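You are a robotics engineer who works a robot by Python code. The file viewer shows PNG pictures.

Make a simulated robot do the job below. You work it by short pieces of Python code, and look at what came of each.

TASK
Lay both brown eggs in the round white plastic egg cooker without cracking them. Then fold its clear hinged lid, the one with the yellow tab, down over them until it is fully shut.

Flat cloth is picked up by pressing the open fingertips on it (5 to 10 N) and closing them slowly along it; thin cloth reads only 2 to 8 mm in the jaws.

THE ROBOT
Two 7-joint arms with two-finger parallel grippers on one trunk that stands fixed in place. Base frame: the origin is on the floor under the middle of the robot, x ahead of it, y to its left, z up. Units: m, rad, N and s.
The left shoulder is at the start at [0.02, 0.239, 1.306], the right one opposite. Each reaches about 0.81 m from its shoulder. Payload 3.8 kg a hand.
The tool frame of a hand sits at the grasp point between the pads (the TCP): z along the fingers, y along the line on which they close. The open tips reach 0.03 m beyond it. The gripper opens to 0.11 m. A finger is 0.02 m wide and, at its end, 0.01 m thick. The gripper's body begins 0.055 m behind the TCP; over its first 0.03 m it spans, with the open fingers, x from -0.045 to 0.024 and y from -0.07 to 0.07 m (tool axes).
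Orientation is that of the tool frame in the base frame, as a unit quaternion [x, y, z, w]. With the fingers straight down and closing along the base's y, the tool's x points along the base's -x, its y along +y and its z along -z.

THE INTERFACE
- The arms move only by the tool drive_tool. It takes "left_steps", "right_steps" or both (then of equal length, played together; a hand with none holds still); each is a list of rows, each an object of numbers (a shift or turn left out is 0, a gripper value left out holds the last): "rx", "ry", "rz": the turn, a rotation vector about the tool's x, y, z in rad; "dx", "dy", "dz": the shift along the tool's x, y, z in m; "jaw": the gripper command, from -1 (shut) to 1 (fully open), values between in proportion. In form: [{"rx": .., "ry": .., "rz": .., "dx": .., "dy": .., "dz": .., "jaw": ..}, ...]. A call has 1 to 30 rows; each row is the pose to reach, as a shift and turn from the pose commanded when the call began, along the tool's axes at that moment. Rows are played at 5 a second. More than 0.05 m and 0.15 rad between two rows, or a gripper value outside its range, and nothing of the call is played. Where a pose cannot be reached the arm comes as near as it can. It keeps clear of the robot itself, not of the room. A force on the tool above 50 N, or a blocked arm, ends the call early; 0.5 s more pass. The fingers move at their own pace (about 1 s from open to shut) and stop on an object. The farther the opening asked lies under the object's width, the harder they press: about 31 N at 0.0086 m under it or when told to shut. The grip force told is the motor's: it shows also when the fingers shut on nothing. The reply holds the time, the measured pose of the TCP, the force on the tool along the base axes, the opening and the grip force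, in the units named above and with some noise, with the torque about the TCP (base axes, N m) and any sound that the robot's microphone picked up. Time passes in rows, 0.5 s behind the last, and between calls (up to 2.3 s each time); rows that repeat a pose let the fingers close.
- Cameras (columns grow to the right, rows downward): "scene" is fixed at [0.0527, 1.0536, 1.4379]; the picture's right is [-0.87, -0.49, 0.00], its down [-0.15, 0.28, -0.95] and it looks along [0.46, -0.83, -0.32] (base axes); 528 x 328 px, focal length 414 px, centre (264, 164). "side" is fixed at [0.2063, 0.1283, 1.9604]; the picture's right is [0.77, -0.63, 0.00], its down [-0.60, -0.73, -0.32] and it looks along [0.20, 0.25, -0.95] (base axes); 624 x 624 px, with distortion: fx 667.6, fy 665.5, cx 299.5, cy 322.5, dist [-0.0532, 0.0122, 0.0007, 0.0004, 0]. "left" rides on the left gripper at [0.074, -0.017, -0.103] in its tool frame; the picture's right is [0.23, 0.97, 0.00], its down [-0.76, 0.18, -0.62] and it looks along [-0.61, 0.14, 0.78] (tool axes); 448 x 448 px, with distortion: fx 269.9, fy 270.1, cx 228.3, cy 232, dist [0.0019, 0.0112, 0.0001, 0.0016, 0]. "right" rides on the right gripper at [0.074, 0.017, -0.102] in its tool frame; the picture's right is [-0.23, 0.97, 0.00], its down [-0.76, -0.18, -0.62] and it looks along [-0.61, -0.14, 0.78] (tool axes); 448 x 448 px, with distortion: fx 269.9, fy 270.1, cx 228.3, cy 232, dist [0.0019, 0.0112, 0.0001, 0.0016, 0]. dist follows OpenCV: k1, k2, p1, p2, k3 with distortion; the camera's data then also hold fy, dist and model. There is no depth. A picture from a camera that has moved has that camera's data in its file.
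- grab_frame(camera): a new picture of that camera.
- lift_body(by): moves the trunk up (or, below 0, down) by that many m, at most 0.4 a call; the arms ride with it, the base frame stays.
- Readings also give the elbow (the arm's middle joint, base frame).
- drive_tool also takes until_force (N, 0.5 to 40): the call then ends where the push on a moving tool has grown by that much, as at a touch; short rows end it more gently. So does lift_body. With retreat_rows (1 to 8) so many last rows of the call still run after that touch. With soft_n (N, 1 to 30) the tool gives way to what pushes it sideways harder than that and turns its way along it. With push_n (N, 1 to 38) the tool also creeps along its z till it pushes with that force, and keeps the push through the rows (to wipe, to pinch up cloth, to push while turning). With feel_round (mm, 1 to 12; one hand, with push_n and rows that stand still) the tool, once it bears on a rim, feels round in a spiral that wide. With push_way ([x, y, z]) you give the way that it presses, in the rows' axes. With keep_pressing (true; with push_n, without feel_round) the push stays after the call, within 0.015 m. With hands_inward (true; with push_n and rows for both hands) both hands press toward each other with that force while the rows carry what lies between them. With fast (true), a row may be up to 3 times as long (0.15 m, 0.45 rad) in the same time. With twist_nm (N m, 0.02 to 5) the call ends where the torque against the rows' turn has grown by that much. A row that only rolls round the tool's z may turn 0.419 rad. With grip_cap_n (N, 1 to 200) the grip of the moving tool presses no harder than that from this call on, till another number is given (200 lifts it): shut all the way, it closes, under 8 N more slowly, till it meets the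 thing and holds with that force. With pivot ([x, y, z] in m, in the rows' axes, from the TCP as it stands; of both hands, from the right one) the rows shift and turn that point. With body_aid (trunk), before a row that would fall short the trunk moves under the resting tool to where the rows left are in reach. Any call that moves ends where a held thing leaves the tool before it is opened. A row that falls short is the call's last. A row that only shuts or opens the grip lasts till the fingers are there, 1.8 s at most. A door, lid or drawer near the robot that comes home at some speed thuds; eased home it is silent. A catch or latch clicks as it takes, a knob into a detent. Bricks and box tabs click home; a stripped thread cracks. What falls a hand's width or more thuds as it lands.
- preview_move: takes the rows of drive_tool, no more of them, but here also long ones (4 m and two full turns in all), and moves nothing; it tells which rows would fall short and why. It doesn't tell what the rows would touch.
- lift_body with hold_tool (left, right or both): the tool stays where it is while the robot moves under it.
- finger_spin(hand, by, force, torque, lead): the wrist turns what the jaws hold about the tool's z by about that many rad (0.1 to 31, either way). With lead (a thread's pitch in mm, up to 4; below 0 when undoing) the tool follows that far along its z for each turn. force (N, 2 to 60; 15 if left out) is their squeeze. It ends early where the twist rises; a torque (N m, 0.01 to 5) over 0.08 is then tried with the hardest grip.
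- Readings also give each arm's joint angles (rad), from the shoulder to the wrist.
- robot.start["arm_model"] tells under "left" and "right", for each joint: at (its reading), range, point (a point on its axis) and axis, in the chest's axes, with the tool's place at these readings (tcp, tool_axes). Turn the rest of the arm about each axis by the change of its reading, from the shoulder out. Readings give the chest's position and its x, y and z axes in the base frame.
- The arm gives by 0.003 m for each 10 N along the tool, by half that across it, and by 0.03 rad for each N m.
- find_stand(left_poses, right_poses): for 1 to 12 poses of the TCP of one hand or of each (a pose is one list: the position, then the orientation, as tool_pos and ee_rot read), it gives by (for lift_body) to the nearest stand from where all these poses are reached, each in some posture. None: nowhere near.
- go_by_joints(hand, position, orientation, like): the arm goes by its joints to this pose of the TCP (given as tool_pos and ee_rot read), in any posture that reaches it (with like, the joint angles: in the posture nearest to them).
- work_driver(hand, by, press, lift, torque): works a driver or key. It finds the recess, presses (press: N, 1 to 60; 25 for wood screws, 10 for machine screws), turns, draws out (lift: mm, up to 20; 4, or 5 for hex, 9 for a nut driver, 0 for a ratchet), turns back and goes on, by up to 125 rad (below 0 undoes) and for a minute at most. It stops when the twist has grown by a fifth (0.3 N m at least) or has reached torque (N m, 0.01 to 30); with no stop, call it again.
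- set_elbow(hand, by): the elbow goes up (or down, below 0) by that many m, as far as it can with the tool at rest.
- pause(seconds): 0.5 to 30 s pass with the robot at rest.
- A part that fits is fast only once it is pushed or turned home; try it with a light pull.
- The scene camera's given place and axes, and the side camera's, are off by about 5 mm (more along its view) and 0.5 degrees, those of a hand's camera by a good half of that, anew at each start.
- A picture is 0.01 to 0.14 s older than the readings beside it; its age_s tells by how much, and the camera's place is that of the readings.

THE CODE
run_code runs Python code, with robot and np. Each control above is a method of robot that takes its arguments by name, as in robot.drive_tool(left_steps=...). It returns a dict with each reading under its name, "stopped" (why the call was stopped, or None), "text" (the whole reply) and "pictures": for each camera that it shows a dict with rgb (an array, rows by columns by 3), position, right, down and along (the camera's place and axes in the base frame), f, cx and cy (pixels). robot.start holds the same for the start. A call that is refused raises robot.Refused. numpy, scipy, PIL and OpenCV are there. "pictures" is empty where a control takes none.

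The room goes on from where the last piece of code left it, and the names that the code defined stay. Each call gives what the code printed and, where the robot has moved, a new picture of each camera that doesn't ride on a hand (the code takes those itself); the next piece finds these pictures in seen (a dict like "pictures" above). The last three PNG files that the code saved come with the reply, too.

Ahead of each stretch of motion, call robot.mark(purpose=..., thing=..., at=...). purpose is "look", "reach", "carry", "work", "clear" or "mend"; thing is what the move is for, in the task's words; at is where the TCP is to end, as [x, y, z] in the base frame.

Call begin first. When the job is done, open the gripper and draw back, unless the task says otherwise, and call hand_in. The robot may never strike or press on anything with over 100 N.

Request:
begin()

```text
The code runs in /workdir/runs/start0.
time: 0.0
left_tool_pos: [0.2492, 0.3406, 1.3803]
left_ee_rot: [-0.001, 1.0, 0.0, 0.001]
left_ft_force: [-0.1, 0.1, -0.3]
left_moment: [-0.01, 0.0, -0.03]
left_gripper_width: 0.1098
left_finger_force: 0.0
left_joint angles: [0.209, 2.166, 0.4, 2.084, -0.744, 1.742, -2.491]
left_elbow: [0.0067, 0.4992, 1.4974]
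right_tool_pos: [0.3545, 0.0404, 1.3868]
right_ee_rot: [-0.001, 1.0, 0.001, 0.0]
right_ft_force: [-0.5, 0.1, -0.4]
right_moment: [0.04, 0.02, -0.02]
right_gripper_width: 0.11
right_finger_force: 0.0
right_joint angles: [2.217, 0.093, -1.522, 1.398, -0.946, 1.766, -1.756]
right_elbow: [0.2773, -0.2411, 1.5002]
trunk travel left (down, up): [-0.402, 0.168]
chest position: [-0.0004, -0.0002, 1.3057]
chest axes: [[1.0, 0.0, 0.0], [0.0, 1.0, 0.0], [0.0, 0.0, 1.0]]
at 0 s; pictures: scene, side
```

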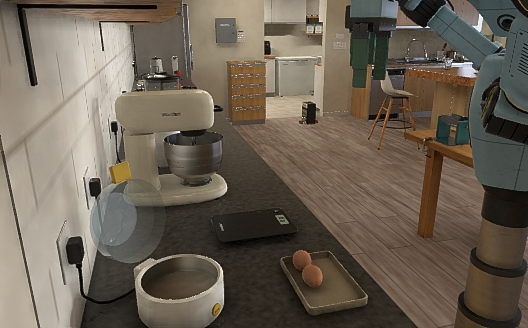

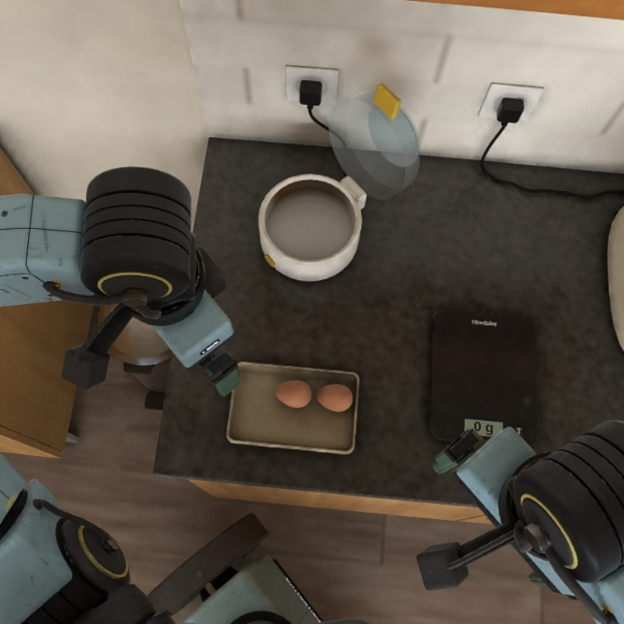

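```python
import cv2, pickle
from PIL import Image
from scipy.spatial.transform import Rotation as R
print(robot.start.keys())
print(robot.start['arm_model'])
P={}
for c in ['scene','side','left','right']:
    r=robot.grab_frame(camera=c)
    p=r['pictures'][c]; P[c]=p
    print(c,{k:v for k,v in p.items() if k!='rgb'})
def save(img,name,crop=None,s=1):
    im=Image.fromarray(np.asarray(img).astype('uint8'))
    if crop: im=im.crop(crop)
    if s!=1: im=im.resize((int(im.width*s),int(im.height*s)),Image.BICUBIC)
    im.save(name)
save(P['left']['rgb'],'l.png',s=2);save(P['right']['rgb'],'r.png',s=2)
save(P['scene']['rgb'],'sc.png',(50,140,400,328),4)
```

```text
dict_keys(['stopped', 'text', 'time', 'left_tool_pos', 'left_ee_rot', 'left_ft_force', 'left_moment', 'left_gripper_width', 'left_finger_force', 'left_joint angles', 'left_elbow', 'right_tool_pos', 'right_ee_rot', 'right_ft_force', 'right_moment', 'right_gripper_width', 'right_finger_force', 'right_joint angles', 'right_elbow', 'trunk travel left (down, up)', 'chest position', 'chest axes', 'pictures', 'arm_model'])
{'left': {'at': [0.20892, 2.16595, 0.39898, 2.08375, -0.74281, 1.74184, -2.48989], 'range': [[-1.15192, 2.96706], [-0.40143, 2.56563], [-2.56563, 2.56563], [0.03491, 2.51327], [-2.86234, 2.86234], [-2.00713, 2.00713], [-3.00197, 3.00197]], 'point': [[0.02, 0.1698, 0.0], [0.02, 0.2388, 0.0], [0.0087, 0.3189, 0.053], [0.0072, 0.4993, 0.1918], [0.091, 0.4608, 0.2296], [0.2497, 0.3401, 0.2643], [0.2498, 0.3401, 0.2093]], 'axis': [[0.0, -1.0, 0.0], [0.9782, 0.0, 0.2075], [0.1163, -0.8281, -0.5484], [0.5384, 0.5166, -0.6658], [-0.7843, 0.5961, -0.1717], [0.605, 0.7962, 0.0007], [-0.0015, 0.0003, 1.0]], 'slides': [False, False, False, False, False, False, False], 'tcp': [0.25, 0.3401, 0.0743], 'tool_axes':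 [[-1.0, -0.0018, -0.0015], [-0.0018, 1.0, -0.0003], [0.0015, -0.0003, -1.0]]}, 'right': {'at': [2.2157, 0.0918, -1.52158, 1.39783, -0.94667, 1.76662, -1.75493], 'range': [[-1.15192, 2.96706], [-0.40143, 2.56563], [-2.56563, 2.56563], [0.03491, 2.51327], [-2.86234, 2.86234], [-2.00713, 2.00713], [-3.00197, 3.00197]], 'point': [[0.02, -0.1698, 0.0], [0.02, -0.2388, 0.0], [0.097, -0.2477, 0.0579], [0.2779, -0.239, 0.1958], [0.318, -0.1549, 0.2314], [0.3544, 0.0402, 0.2711], [0.3544, 0.0402, 0.2161]], 'axis': [[0.0, -1.0, 0.0], [0.6011, 0.0, -0.7992], [0.7958, -0.0917, 0.5986], [-0.604, -0.0489, 0.7955], [0.18, 0.9639, 0.196], [-0.983, 0.1837, -0.0005], [0.0007, 0.0013, -1.0]], 'slides': [False, False, False, False, False, False, False], 'tcp': [0.3545, 0.0404, 0.0811], 'tool_axes': [[-1.0, 0.0006, -0.0007], [0.0006, 1.0, 0.0013], [0.0007, 0.0013, -1.0]]}}
scene {'position': array([0.0527, 1.0536, 1.4379]), 'right': array([-0.8734, -0.4871,  0.    ]), 'down': array([-0.1549,  0.2777, -0.9481]), 'along': array([ 0.4618, -0.828 , -0.318 ]), 'f': 413.5, 'cx': 264.0, 'cy': 164.0, 'age_s': 0.019}
side {'position': array([0.2063, 0.1283, 1.9604]), 'right': array([ 0.7726, -0.6349,  0.    ]), 'down': array([-0.6016, -0.732 , -0.3198]), 'along': array([ 0.2031,  0.2471, -0.9475]), 'f': 667.6, 'cx': 299.5, 'cy': 322.5, 'fy': 665.5, 'dist': array([-0.0532,  0.0122,  0.0007,  0.0004,  0.    ]), 'model': 'radial', 'age_s': 0.043}
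left {'position': array([0.1741, 0.3213, 1.4834]), 'right': array([-2.295e-01,  9.733e-01,  6.000e-04]), 'down': array([0.76  , 0.1789, 0.6247]), 'along': array([ 0.6079,  0.1439, -0.7808]), 'f': 269.9, 'cx': 228.3, 'cy': 232.0, 'fy': 270.1, 'dist': array([0.0019, 0.0112, 0.0001, 0.0016, 0.    ]), 'model': 'radial', 'age_s': 0.022}
right {'position': array([0.2798, 0.0573, 1.488 ]), 'right': array([2.272e-01, 9.738e-01, 4.000e-04]), 'down': array([ 0.7616, -0.1779,  0.6232]), 'along': array([ 0.607 , -0.1413, -0.782 ]), 'f': 269.9, 'cx': 228.3, 'cy': 232.0, 'fy': 270.1, 'dist': array([0.0019, 0.0112, 0.0001, 0.0016, 0.    ]), 'model': 'radial', 'age_s': 0.035}
at 0 s; pictures: l.png, r.png, sc.png
```

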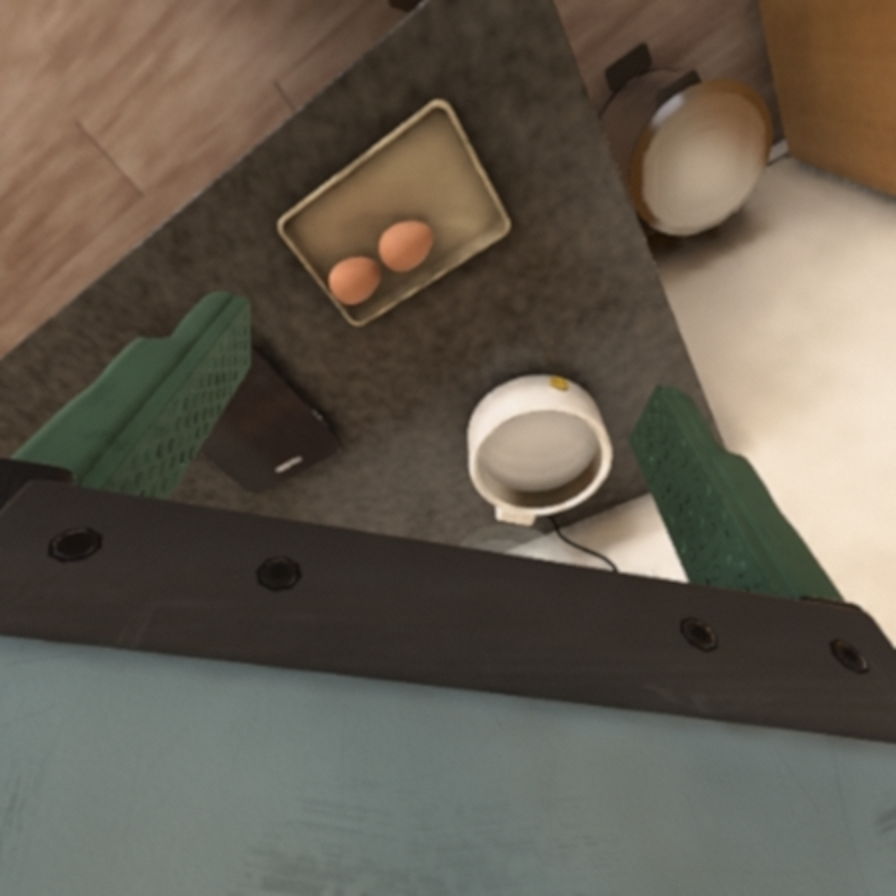

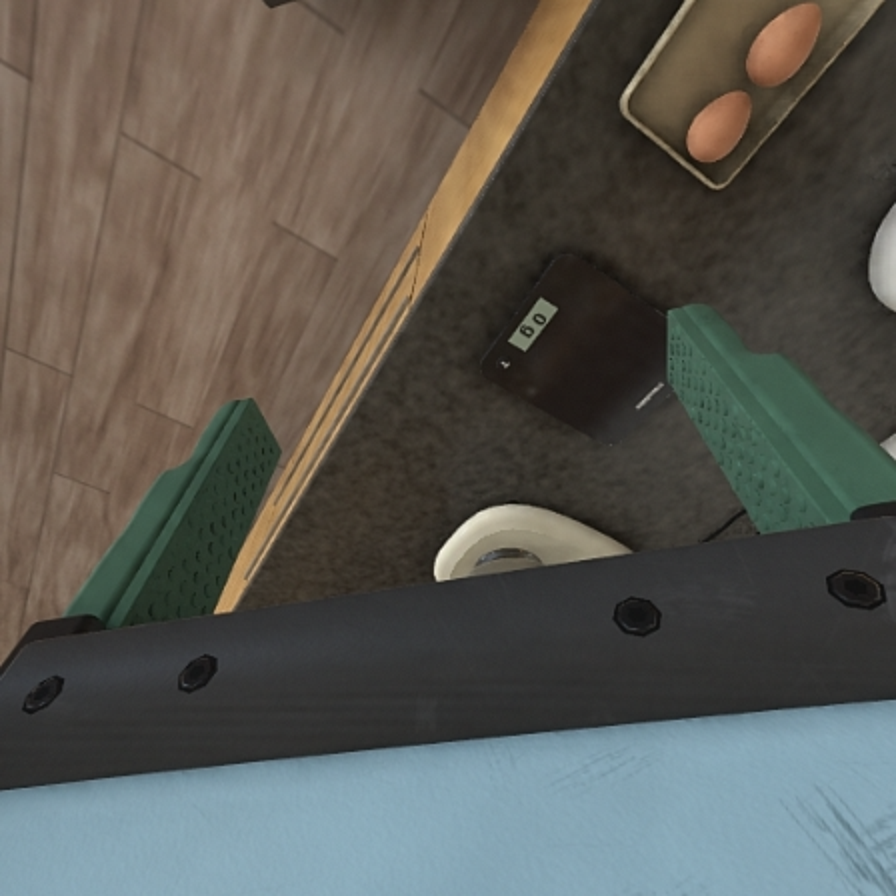

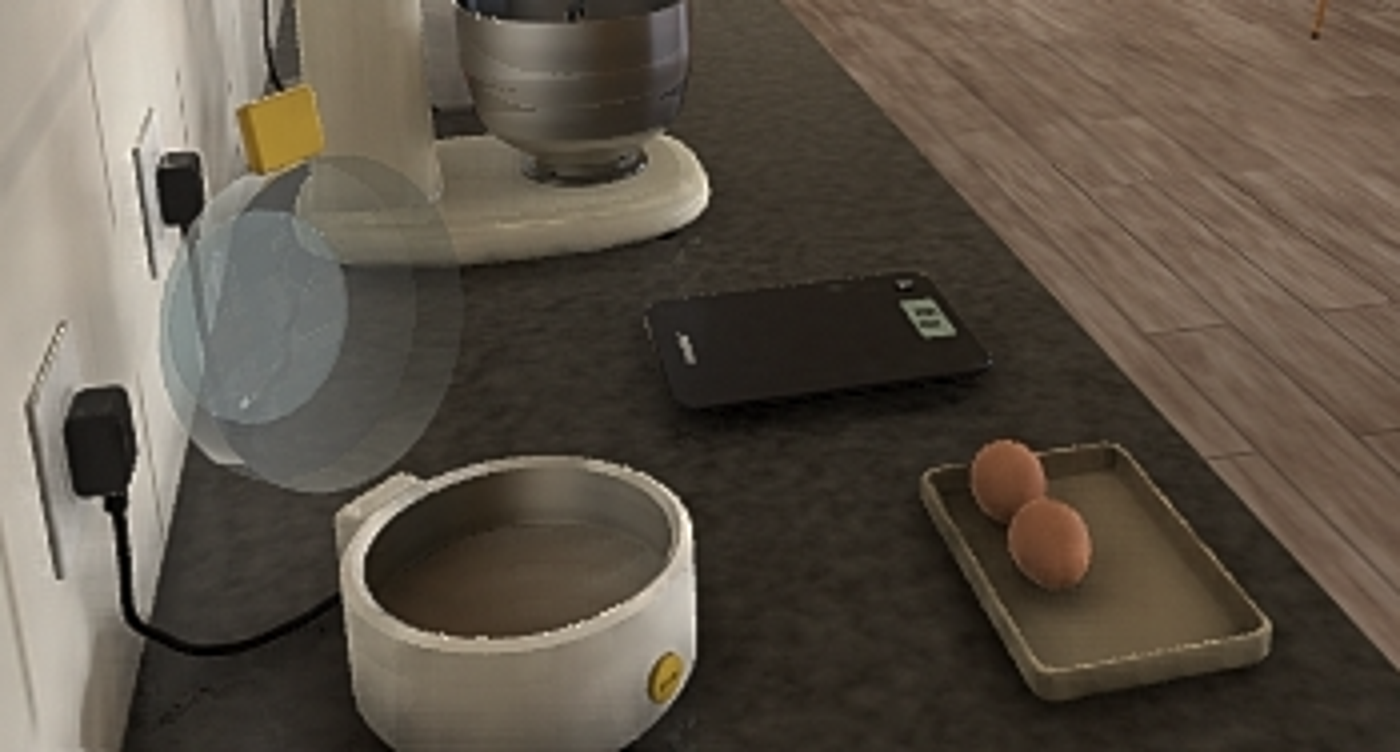

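```python
save(P['side']['rgb'],'a.png',(240,70,440,290),5)
save(P['side']['rgb'],'b.png',(210,340,380,470),6)
save(P['left']['rgb'],'c.png',(120,30,320,290),4)
```

```text
at 0 s; pictures: a.png, b.png, c.png
```

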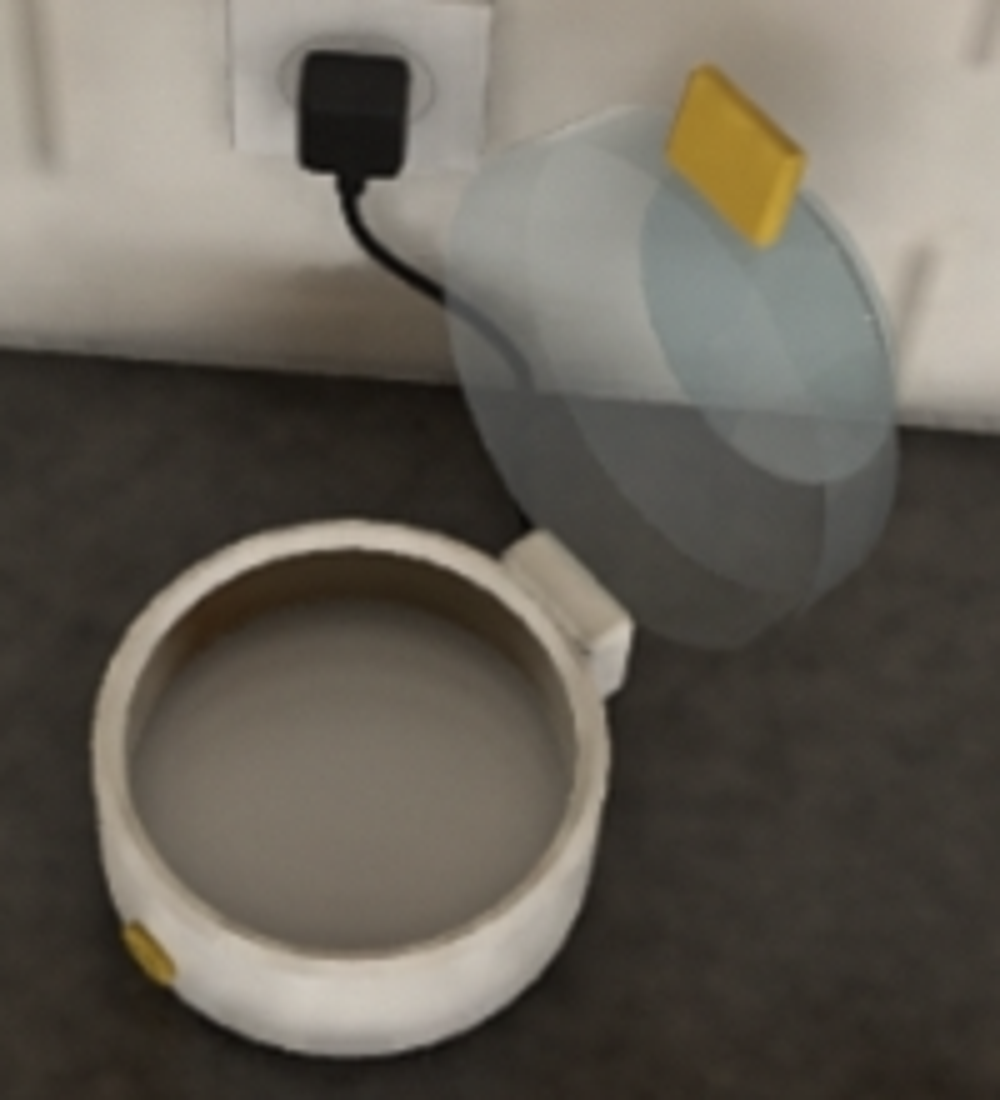

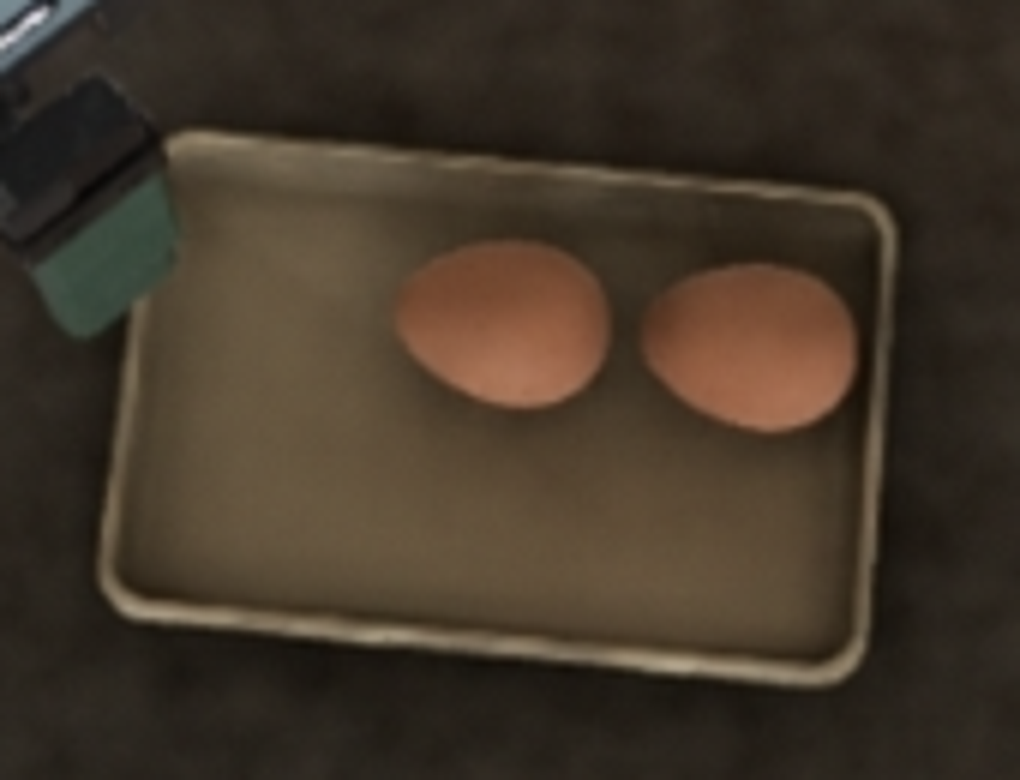

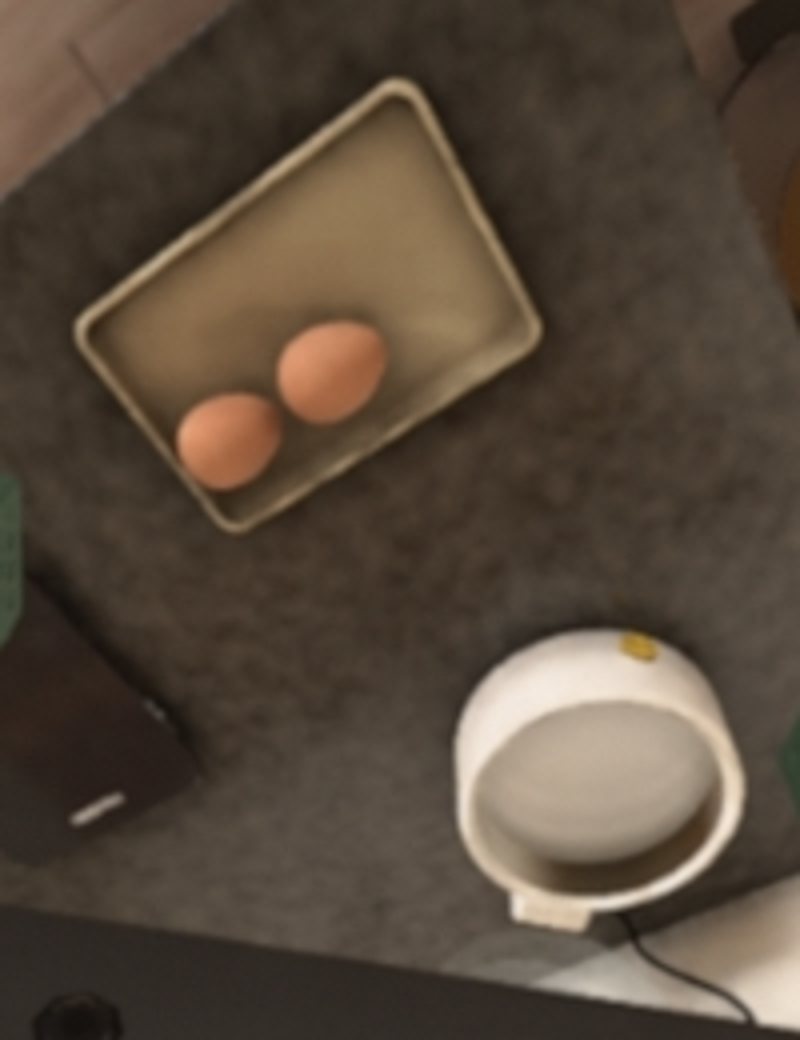

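```python
def Kof(p):
    return np.array([[p['f'],0,p['cx']],[0,p.get('fy',p['f']),p['cy']],[0,0,1.]]), np.array(p.get('dist',np.zeros(5)),float)
def Rof(p): return np.stack([p['right'],p['down'],p['along']],1)
def ray(p,uv):
    K,d=Kof(p)
    n=cv2.undistortPoints(np.array(uv,float).reshape(1,1,2),K,d).ravel()
    v=Rof(p)@np.array([n[0],n[1],1]); return np.array(p['position']),v/np.linalg.norm(v)
def proj(p,X):
    X=np.atleast_2d(X).astype(float);K,d=Kof(p)
    c=(X-p['position'])@Rof(p)
    return cv2.projectPoints(c.reshape(-1,1,3),np.zeros(3),np.zeros(3),K,d)[0].reshape(-1,2)
def tri(obs):
    A=np.zeros((3,3));b=np.zeros(3);rs=[]
    for p,uv in obs:
        o,v=ray(p,uv);M=np.eye(3)-np.outer(v,v);A+=M;b+=M@o;rs.append((o,M))
    X=np.linalg.solve(A,b)
    return X,[round(float(np.linalg.norm(M@(X-o)))*1000,1) for o,M in rs]
def onz(p,uv,z):
    o,v=ray(p,uv);return o+v*(z-o[2])/v[2]
np.set_printoptions(precision=4,suppress=True,linewidth=150)
sa=lambda x,y:(P['side'],(240+x/5,70+y/5))
sb=lambda x,y:(P['side'],(210+x/6,340+y/6))
lc=lambda x,y:(P['left'],(120+x/4,30+y/4))
sc=lambda x,y:(P['scene'],(50+x/4,140+y/4))
rr=lambda x,y:(P['right'],(x/2,y/2))
pts={'eggA':[sb(505,324),lc(332,371),sc(1049,544),rr(784,45)],
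'eggB':[sb(752,347),lc(229,440),sc(1008,480),rr(719,126)],
'trayFR':[sb(885,200),lc(233,528),sc(925,472),rr(718,188)],
'trayNR':[sb(850,675),lc(80,328),sc(1120,447),rr(622,103)],
'trayNL':[sb(110,600),lc(402,83),sc(1268,625)],
'trayFL':[sb(175,138),lc(538,335),sc(1040,672)],
'button':[sa(149,953),lc(638,646),sc(666,678)],
'tabTL':[sa(705,70),sc(238,108)],
'tabTR':[sa(797,160),sc(314,86)],
'tabBL':[sa(668,152),sc(257,174)],
'tabBR':[sa(760,248),sc(326,150)],
'hingeL':[sa(540,530),sc(337,515),lc(588,930)],
'hingeR':[sa(632,622),sc(405,473),lc(513,918)],
}
for k,o in pts.items():
    print(k,*tri(o))
```

```text
eggA [0.3483 0.3139 0.9157] [1.5, 4.4, 5.9, 6.2]
eggB [0.3944 0.2668 0.9173] [1.1, 4.3, 6.2, 5.6]
trayFR [0.4476 0.2736 0.9108] [1.8, 3.3, 7.7, 5.5]
trayNR [0.3578 0.1856 0.9083] [1.0, 4.4, 8.6, 5.7]
trayNL [0.2215 0.3206 0.9092] [1.8, 3.7, 3.0]
trayFL [0.3105 0.4097 0.907 ] [1.9, 2.3, 3.1]
button [0.4609 0.5161 0.9198] [1.6, 3.4, 3.7]
tabTL [0.6894 0.5348 1.177 ] [2.2, 2.2]
tabTR [0.6852 0.4928 1.1785] [4.9, 4.9]
tabBL [0.6808 0.5361 1.1449] [2.8, 2.8]
tabBR [0.6786 0.494  1.1445] [3.5, 3.5]
hingeL [0.6499 0.5396 0.966 ] [1.2, 5.3, 4.4]
hingeR [0.6508 0.4904 0.9651] [2.7, 6.2, 4.7]
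at 0 s; pictures: none, as the robot has not moved
```

```python
from scipy.optimize import least_squares
import copy
# average several frames for lower grain
def avg(c,n=4):
    ps=[robot.grab_frame(camera=c)['pictures'][c] for i in range(n)]
    p=dict(ps[-1]);p['rgb']=np.mean([np.asarray(q['rgb'],float) for q in ps],0)
    for k in ['position','right','down','along']: p[k]=np.mean([q[k] for q in ps],0)
    return p
for c in P: P[c]=avg(c)
save(np.clip(P['scene']['rgb']*1.4,0,255),'a.png',(80,150,240,328),7)
save(P['left']['rgb'],'b.png',(225,180,315,275),11)
save(np.clip(P['side']['rgb']*1.2,0,255),'c.png',(250,165,375,290),8)
```

```text
at 0 s; pictures: a.png, b.png, c.png
```

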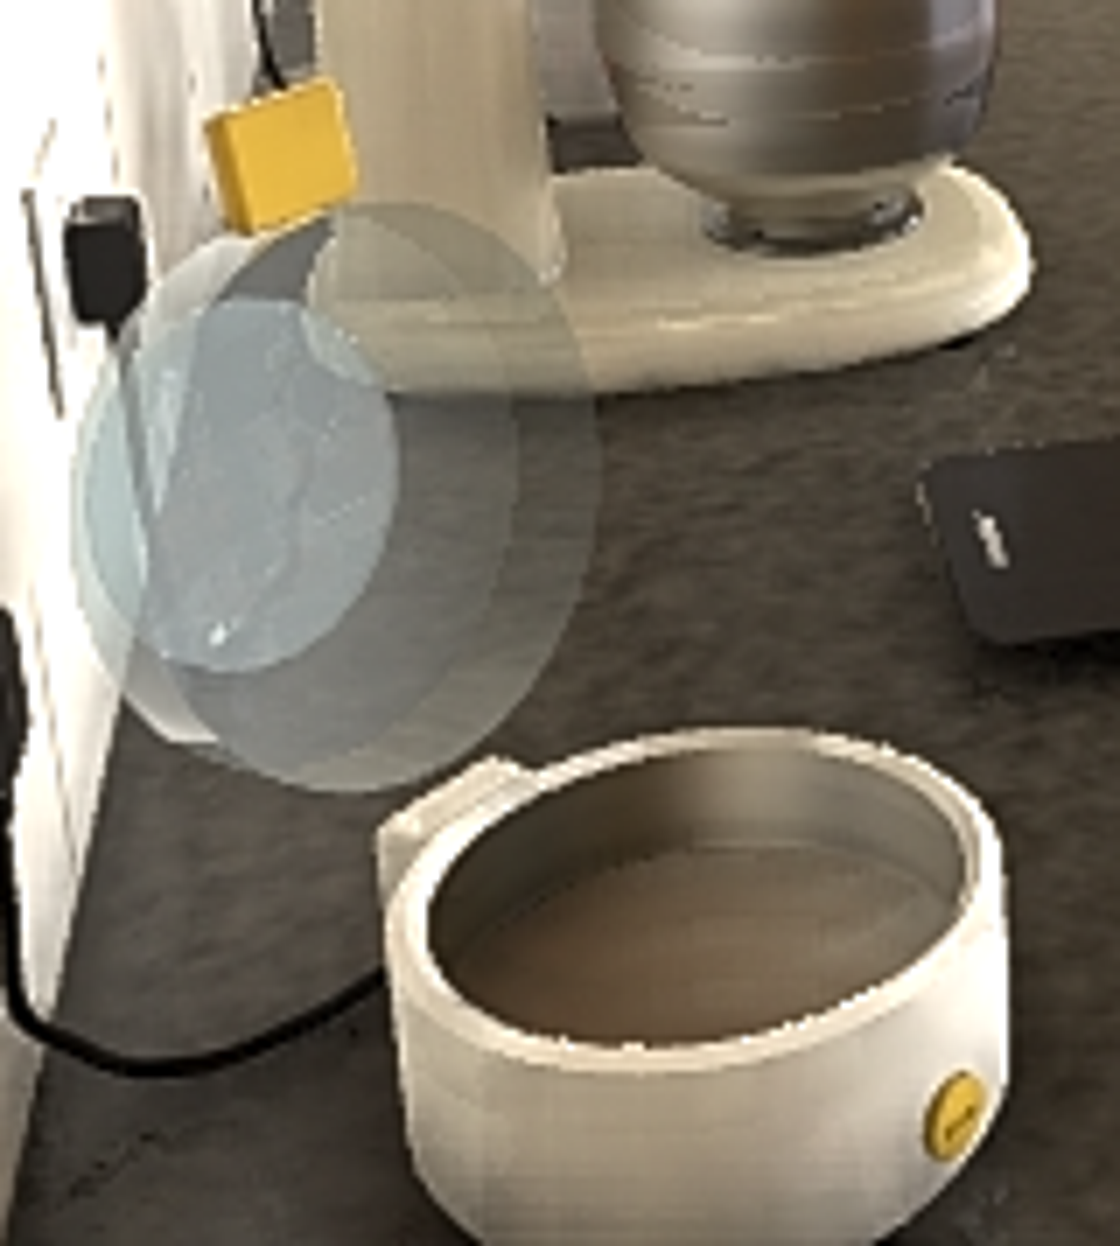

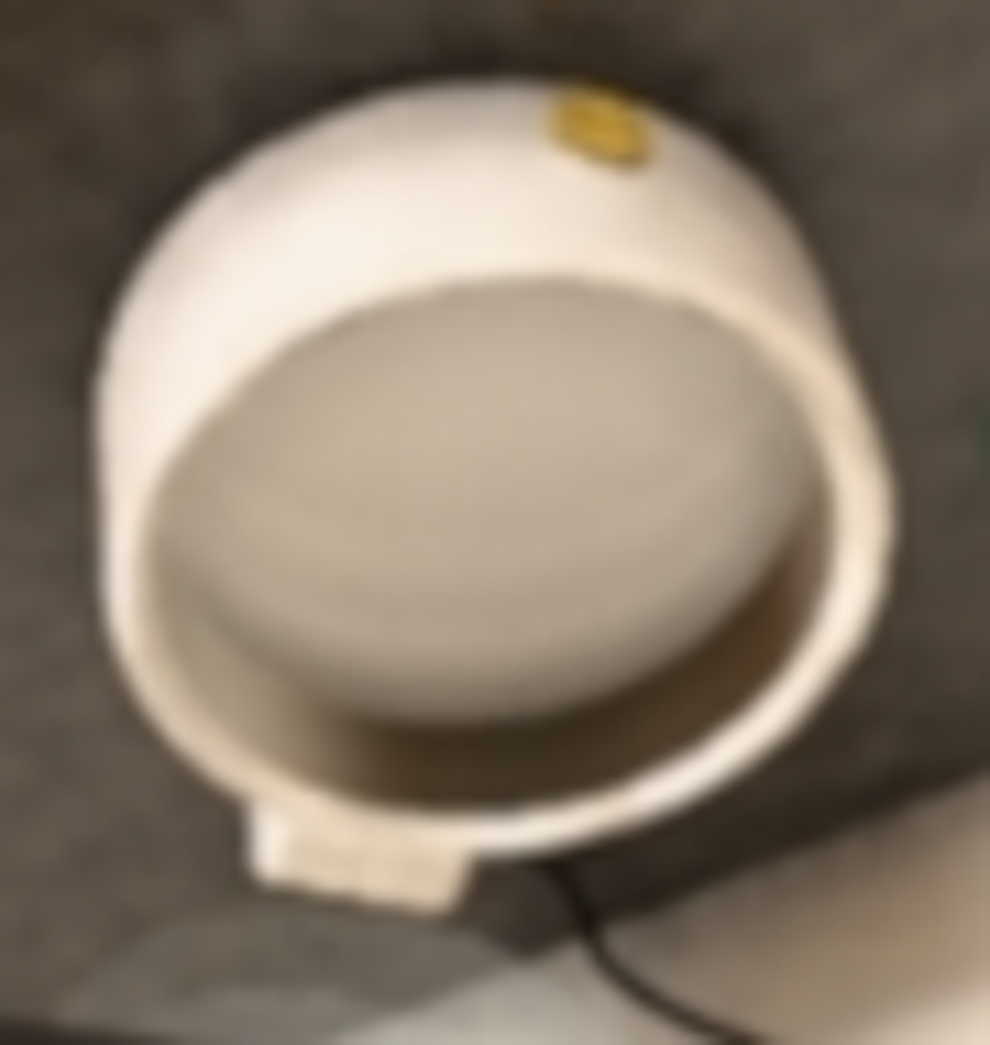

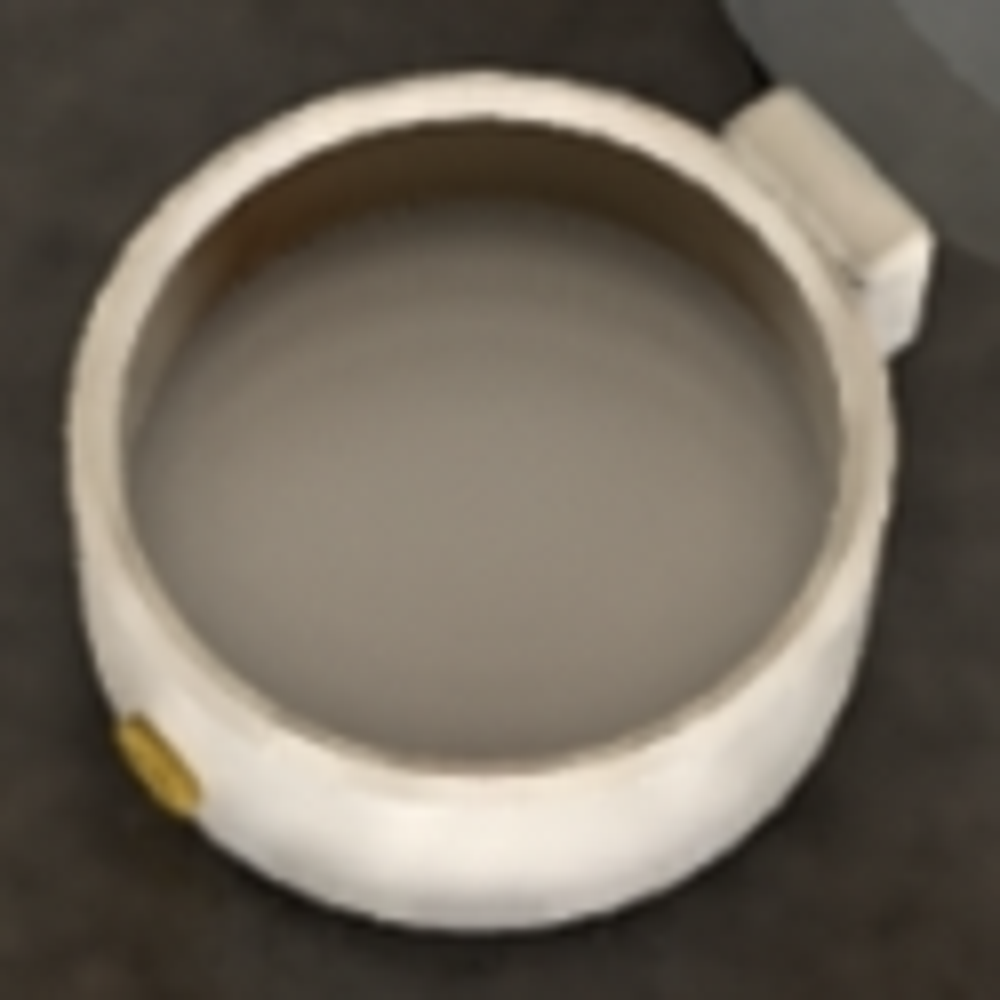

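```python
s7=lambda x,y:('scene',(80+x/7,150+y/7))
l11=lambda x,y:('left',(225+x/11,180+y/11))
d8=lambda x,y:('side',(250+x/8,165+y/8))
sa=lambda x,y:('side',(240+x/5,70+y/5))
sb=lambda x,y:('side',(210+x/6,340+y/6))
lc=lambda x,y:('left',(120+x/4,30+y/4))
sc=lambda x,y:('scene',(50+x/4,140+y/4))
rr=lambda x,y:('right',(x/2,y/2))
pts={'eggA':[sb(505,324),lc(332,371),sc(1049,544),rr(784,45)],
'eggB':[sb(752,347),lc(229,440),sc(1008,480),rr(719,126)],
'trayFR':[sb(880,204),lc(233,526),sc(926,474),rr(718,186)],
'trayNR':[sb(848,668),lc(82,328),sc(1118,447),rr(623,103)],
'trayNL':[sb(113,598),lc(402,85),sc(1266,625)],
'trayFL':[sb(177,141),lc(535,335),sc(1040,670)],
'button':[d8(158,765),l11(600,128),s7(957,1117)],
'tabC':[sa(735,156),s7(281,157)],
'hingeL':[d8(790,88),s7(380,832),l11(450,910)],
'hingeR':[d8(932,235),s7(495,757),l11(258,878)],
'disp':[('side',(484,428)),rr(533,324),sc(928,318)],
'logo':[('side',(484,323)),rr(650,396),sc(685,349),lc(98,809)],
}
circ={'inner':[d8(*q) for q in [(480,118),(350,141),(230,210),(150,310),(121,430),(140,555),(215,680),(340,755),(480,774),(620,750),(750,670),(825,550),(843,440),(820,310),(740,200),(620,135)]]+
 [s7(*q) for q in [(428,922),(460,850),(540,793),(640,762),(750,750),(860,762),(940,805),(968,865),(940,935),(860,992),(750,1034),(630,1047),(520,1025),(450,975)]]+
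 [l11(*q) for q in [(540,277),(380,305),(240,395),(145,530),(160,680),(280,780),(450,815),(620,785),(760,690),(836,540),(810,400),(700,305)]],
 'outer':[d8(*q) for q in [(480,70),(330,98),(190,175),(100,290),(67,430),(640,96),(896,440)]]+[s7(*q) for q in [(640,738),(750,727),(880,745),(975,795)]]+[l11(*q) for q in [(893,520),(850,650),(740,765),(600,840),(130,685),(200,770)]],
 'floor':[d8(*q) for q in [(480,197),(350,220),(240,290),(170,380),(610,220),(720,290),(790,380)]]+[s7(*q) for q in [(480,930),(560,880),(660,853),(760,845),(860,858)]]+[l11(*q) for q in [(450,725),(330,700),(230,630),(580,707),(700,635),(780,540)]],
 'foot':[d8(*q) for q in [(480,935),(330,905),(230,845),(630,908),(760,820)]]+[l11(*q) for q in [(480,76),(340,105),(210,195),(720,150)]]}
def adj(p,x):
    q=dict(p);Rm=R.from_rotvec(x[3:]).as_matrix()@Rof(p)
    q['position']=p['position']+x[:3];q['right'],q['down'],q['along']=Rm.T;return q
cams=['scene','side','left','right'];sig={'scene':(0.004,0.007),'side':(0.004,0.007),'left':(0.002,0.004),'right':(0.002,0.004)}
names=list(pts)
x0=np.r_[np.zeros(24),np.concatenate([tri([(P[c],uv) for c,uv in pts[k]])[0] for k in names]),0.55,0.515,0.965,0.075,0.085,0.93,0.895]
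def res(x):
    Q={c:adj(P[c],x[6*i:6*i+6]) for i,c in enumerate(cams)};r=[]
    for i,c in enumerate(cams): r+=list(x[6*i:6*i+3]/sig[c][0])+list(x[6*i+3:6*i+6]/sig[c][1])
    for j,k in enumerate(names):
        X=x[24+3*j:27+3*j]
        for c,uv in pts[k]: r+=list((proj(Q[c],X)[0]-uv)/0.6)
    cx,cy,zr,ri,ro,zf,zb=x[-7:]
    for k,(z,rad) in {'inner':(zr,ri),'outer':(zr,ro),'floor':(zf,ri),'foot':(zb,ro)}.items():
        for c,uv in circ[k]:
            X=onz(Q[c],uv,z);r.append((np.hypot(X[0]-cx,X[1]-cy)-rad)/0.0012)
    return np.array(r)
s=least_squares(res,x0,x_scale=0.01);x=s.x
print(np.sqrt(np.mean(s.fun**2)));print(x[:24].reshape(4,6))
for j,k in enumerate(names):print(k,x[24+3*j:27+3*j])
print(x[-7:])
Q={c:adj(P[c],x[6*i:6*i+6]) for i,c in enumerate(cams)};camx={c:x[6*i:6*i+6].copy() for i,c in enumerate(cams)}
```

```text
0.8559154587215079
[[-0.0013 -0.0023 -0.0016 -0.015  -0.0047  0.0069]
 [ 0.0029  0.0011 -0.0005 -0.0009  0.0019 -0.0017]
 [ 0.0007  0.0008  0.001  -0.0007  0.0012 -0.0024]
 [-0.0012 -0.0005 -0.0005 -0.0017  0.0034  0.0003]]
eggA [0.3471 0.311  0.9279]
eggB [0.3926 0.2646 0.9298]
trayFR [0.4444 0.2717 0.9217]
trayNR [0.3571 0.1859 0.9223]
trayNL [0.2238 0.3197 0.9244]
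trayFL [0.3109 0.406  0.9209]
button [0.4595 0.5126 0.9307]
tabC [0.6851 0.5123 1.1685]
hingeL [0.6497 0.5347 0.9731]
hingeR [0.649  0.4881 0.9743]
disp [0.5407 0.0806 0.9235]
logo [0.6643 0.2055 0.9215]
[0.5465 0.5116 0.9751 0.075  0.0862 0.9414 0.9154]
at 0 s; pictures: none, as the robot has not moved
```

```python
for uv in [(210,138),(624,170),(155,473),(450,500)]: 
    X=onz(Q['side'],uv,0.903);print(X,(X[0]+X[1])*.7071)
def onplane(p,uv,n,d):
    o,v=ray(p,uv);n=np.array(n);return o+v*(d-n@o)/(n@v)
nw=np.array([.7071,.7071,0]);dw=onz(Q['side'],(400,153),0.903)@nw
for uv in [(34,85),(22,12),(103,50),(100,22)]: print('bracket',onplane(Q['scene'],uv,nw,dw))
for z in (1.46,1.5): print('shelf edge',[onz(Q['side'],uv,z) for uv in [(410,0),(624,17)]])
# lid rim
lidp=[s7(*q) for q in [(600,460),(572,325),(500,235),(400,203),(588,565),(530,690),(440,770),(350,793),(260,772),(200,720)]]+[sa(*q) for q in [(444,260),(455,355),(490,460),(530,525),(650,635),(720,648),(800,608),(827,510),(462,195)]]
def rl(x):
    c=x[:3];a=x[3];yaw=x[5];n=R.from_euler('z',yaw).apply([np.sin(a),0,np.cos(a)]);r=[]
    for cam,uv in lidp:
        X=onplane(Q[cam],uv,n,n@c);r.append(np.linalg.norm(X-c)-x[4])
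    return np.r_[np.array(r)*1000,yaw/0.02]
s=least_squares(rl,[0.66,0.512,1.07,1.75,0.086,0]);print(s.x,np.degrees(s.x[3]),np.std(s.fun))
for k,o in {'TL':[sa(700,78),s7(224,122)],'TR':[sa(788,168),s7(338,85)],'BL':[sa(668,152),s7(250,235)],'BR':[sa(758,248),s7(358,192)]}.items(): print(k,*tri([(Q[c],uv) for c,uv in o]))
R0=R.from_quat([0,1,0,0])
def ori(yaw,tilt): return R.from_euler('z',yaw,degrees=True)*R.from_euler('y',-tilt,degrees=True)*R0
print(ori(0,20).as_matrix())
def pose(p,r): return list(map(float,p))+list(map(float,r.as_quat()))
for nm,p,r in [('A',[0.343,0.315,0.945],ori(-45,20)),('B',[0.389,0.269,0.945],ori(-45,20)),('far',[0.572,0.512,0.98],ori(0,20)),('far25',[0.572,0.512,0.98],ori(0,25)),('near',[0.508,0.512,0.98],ori(0,20)),('tab',[0.673,0.512,1.185],ori(0,45)),('shut',[0.432,0.512,0.993],ori(0,45))]:
    print(nm,robot.find_stand(left_poses=[pose(p,r)])['text'])
```

```text
[0.5364 0.7882 0.903 ] 0.9366231510544356
[1.0827 0.2531 0.903 ] 0.9445655141166145
[0.1023 0.3555 0.903 ] 0.32369078382032584
[0.4289 0.0329 0.903 ] 0.32650319073882067
bracket [0.6338 0.6923 1.3633]
bracket [0.6336 0.6924 1.4616]
bracket [ 1.4086 -0.0825  1.3693]
bracket [ 1.4114 -0.0853  1.4717]
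shelf edge [array([0.6056, 0.4443, 1.46  ]), array([0.7528, 0.3004, 1.46  ])]
shelf edge [array([0.5739, 0.4191, 1.5   ]), array([0.7093, 0.2867, 1.5   ])]
[ 0.6561  0.5124  1.0706  1.7623  0.085  -0.0121] 100.97344047422138 0.5884033451134557
TL [0.6857 0.5305 1.1843] [0.4, 0.4]
TR [0.6834 0.4916 1.1852] [0.1, 0.1]
BL [0.6793 0.5323 1.1531] [0.6, 0.6]
BR [0.6783 0.4921 1.1531] [0.5, 0.5]
[[-0.9397  0.      0.342 ]
 [ 0.      1.      0.    ]
 [-0.342   0.     -0.9397]]
A by: 0.0
B by: 0.0
far by: -0.1
far25 by: -0.1
near by: -0.1
tab by: 0.0
shut by: 0.0
at 0 s; pictures: scene, side
```

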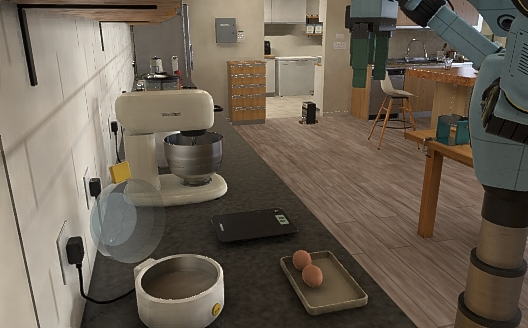

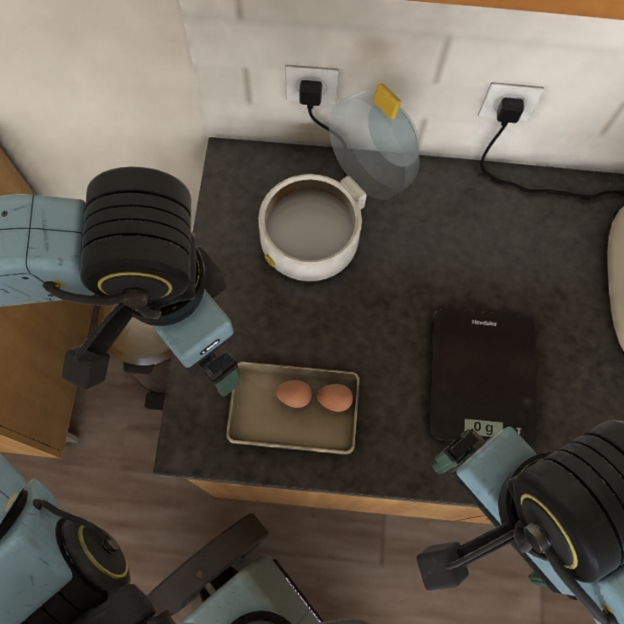

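```python
from scipy.spatial.transform import Slerp
cmd={'p':np.array(robot.start['left_tool_pos']),'r':R.from_quat(robot.start['left_ee_rot'])}
def jaw(w): return float(np.clip(w/0.055-1,-1,1))
def rows(path,base=None):
    b=base or cmd;out=[]
    for e in path:
        p,r=e[0],e[1];d=b['r'].inv().apply(np.array(p)-b['p']);rv=(b['r'].inv()*r).as_rotvec()
        row=dict(zip(['dx','dy','dz','rx','ry','rz'],map(float,np.r_[d,rv])))
        if len(e)>2 and e[2] is not None: row['jaw']=jaw(e[2])
        out.append(row)
    return out
for T in (15,25):
    route=[([0.32,0.34,1.05],ori(-45,T)),([0.343,0.315,0.945],ori(-45,T)),([0.36,0.34,1.06],ori(-45,T)),([0.56,0.512,1.05],ori(0,T)),([0.572,0.512,0.98],ori(0,T)),([0.55,0.512,1.05],ori(0,T)),([0.389,0.269,1.02],ori(-45,T)),([0.389,0.269,0.945],ori(-45,T)),([0.508,0.512,1.05],ori(0,T)),([0.508,0.512,0.98],ori(0,T)),([0.55,0.512,1.2],ori(0,45)),([0.673,0.512,1.185],ori(0,45)),([0.5,0.512,1.13],ori(0,45)),([0.432,0.512,0.993],ori(0,45))]
    r=robot.preview_move(left_steps=rows(route));print(T,r['text'],[k for k in r])
AM=robot.start['arm_model']['left'];chest=np.array(robot.start['chest position'])
def fk(q):
    Rm=np.eye(3);t=np.zeros(3);ps=[]
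    for i in range(7):
        pt=np.array(AM['point'][i]);ps.append(Rm@pt+t+chest)
        Ri=R.from_rotvec(np.array(AM['axis'][i])*(q[i]-AM['at'][i])).as_matrix()
        t=t+Rm@(pt-Ri@pt);Rm=Rm@Ri
    return Rm@np.array(AM['tcp'])+t+chest,R.from_matrix(Rm@np.array(AM['tool_axes']).T),ps
lo,hi=np.array(AM['range']).T
def ik(p,r,q0):
    def f(q):
        a,b,_=fk(q);return np.r_[(a-p)*100,(b*r.inv()).as_rotvec()*30,(q-q0)*0.1]
    s=least_squares(f,np.clip(q0,lo+.051,hi-.051),bounds=(lo+.05,hi-.05));return s.x,np.linalg.norm(s.fun[:6])
q=np.array(AM['at'])
for p,r in route:
    q,e=ik(np.array(p),r,q);print(p,q.round(2),round(e,3),fk(q)[2][3])
```

```text
15 left hand would fall short: row 1, 3, 4, 5, 6, 7, 10, 12 (row 1: joint 7 at its end (1 is at the shoulder); short by 0.025 m and 0.07 rad; another posture of the arm reaches the last pose; with body_aid the robot looks for a place from which the rows are in reach) ['stopped', 'text', 'left hand would fall short', 'pictures']
25 left hand would fall short: row 1, 2, 3, 4, 5, 6, 12 (row 1: joint 7 at its end (1 is at the shoulder); short by 0.069 m and 0.175 rad; another posture of the arm reaches the last pose; with body_aid the robot looks for a place from which the rows are in reach) ['stopped', 'text', 'left hand would fall short', 'pictures']
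[0.32, 0.34, 1.05] [-0.48  2.33 -0.31  2.32 -1.71  0.06 -2.95] 0.009 [0.1439 0.4787 1.4838]
[0.343, 0.315, 0.945] [-1.1   2.06  0.24  2.13 -2.34  0.3  -2.49] 0.003 [0.1738 0.5195 1.3516]
[0.36, 0.34, 1.06] [-0.58  2.52 -0.26  2.21 -2.31 -0.12 -2.21] 0.001 [0.1849 0.4336 1.5044]
[0.56, 0.512, 1.05] [-1.05  2.52 -0.11  1.25 -2.81 -0.39 -0.94] 2.177 [0.2592 0.4302 1.4091]
[0.572, 0.512, 0.98] [-1.1   2.52 -0.07  1.33 -2.81 -0.24 -0.95] 4.476 [0.2649 0.4292 1.3969]
[0.55, 0.512, 1.05] [-1.02  2.52 -0.13  1.3  -2.81 -0.37 -0.94] 1.835 [0.2559 0.4307 1.4158]
[0.389, 0.269, 1.02] [-0.85  2.52  0.08  2.17 -2.69  0.1  -1.72] 0.005 [0.2361 0.4256 1.4572]
[0.389, 0.269, 0.945] [-1.1   2.44  0.2   2.06 -2.81  0.18 -1.7 ] 1.031 [0.2564 0.4413 1.3931]
[0.508, 0.512, 1.05] [-0.91  2.52 -0.21  1.48 -2.81 -0.28 -0.97] 0.491 [0.2407 0.4325 1.4411]
[0.508, 0.512, 0.98] [-1.1   2.46 -0.08  1.41 -2.81 -0.19 -1.01] 0.415 [0.2547 0.4439 1.3917]
[0.55, 0.512, 1.2] [-0.56  2.47 -0.2   1.56 -2.81 -0.19 -1.02] 0.0 [0.1761 0.4448 1.5002]
[0.673, 0.512, 1.185] [-1.03  2.52  0.08  0.96 -2.81 -0.41 -0.93] 2.393 [0.2603 0.4256 1.4147]
[0.5, 0.512, 1.13] [-0.52  2.25 -0.2   1.75 -2.81  0.02 -1.24] 0.001 [0.1432 0.493  1.4633]
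[0.432, 0.512, 0.993] [-0.75  1.73  0.04  1.82 -2.81  0.25 -1.73] 0.001 [0.0771 0.5567 1.3242]
at 0 s; pictures: scene, side
```

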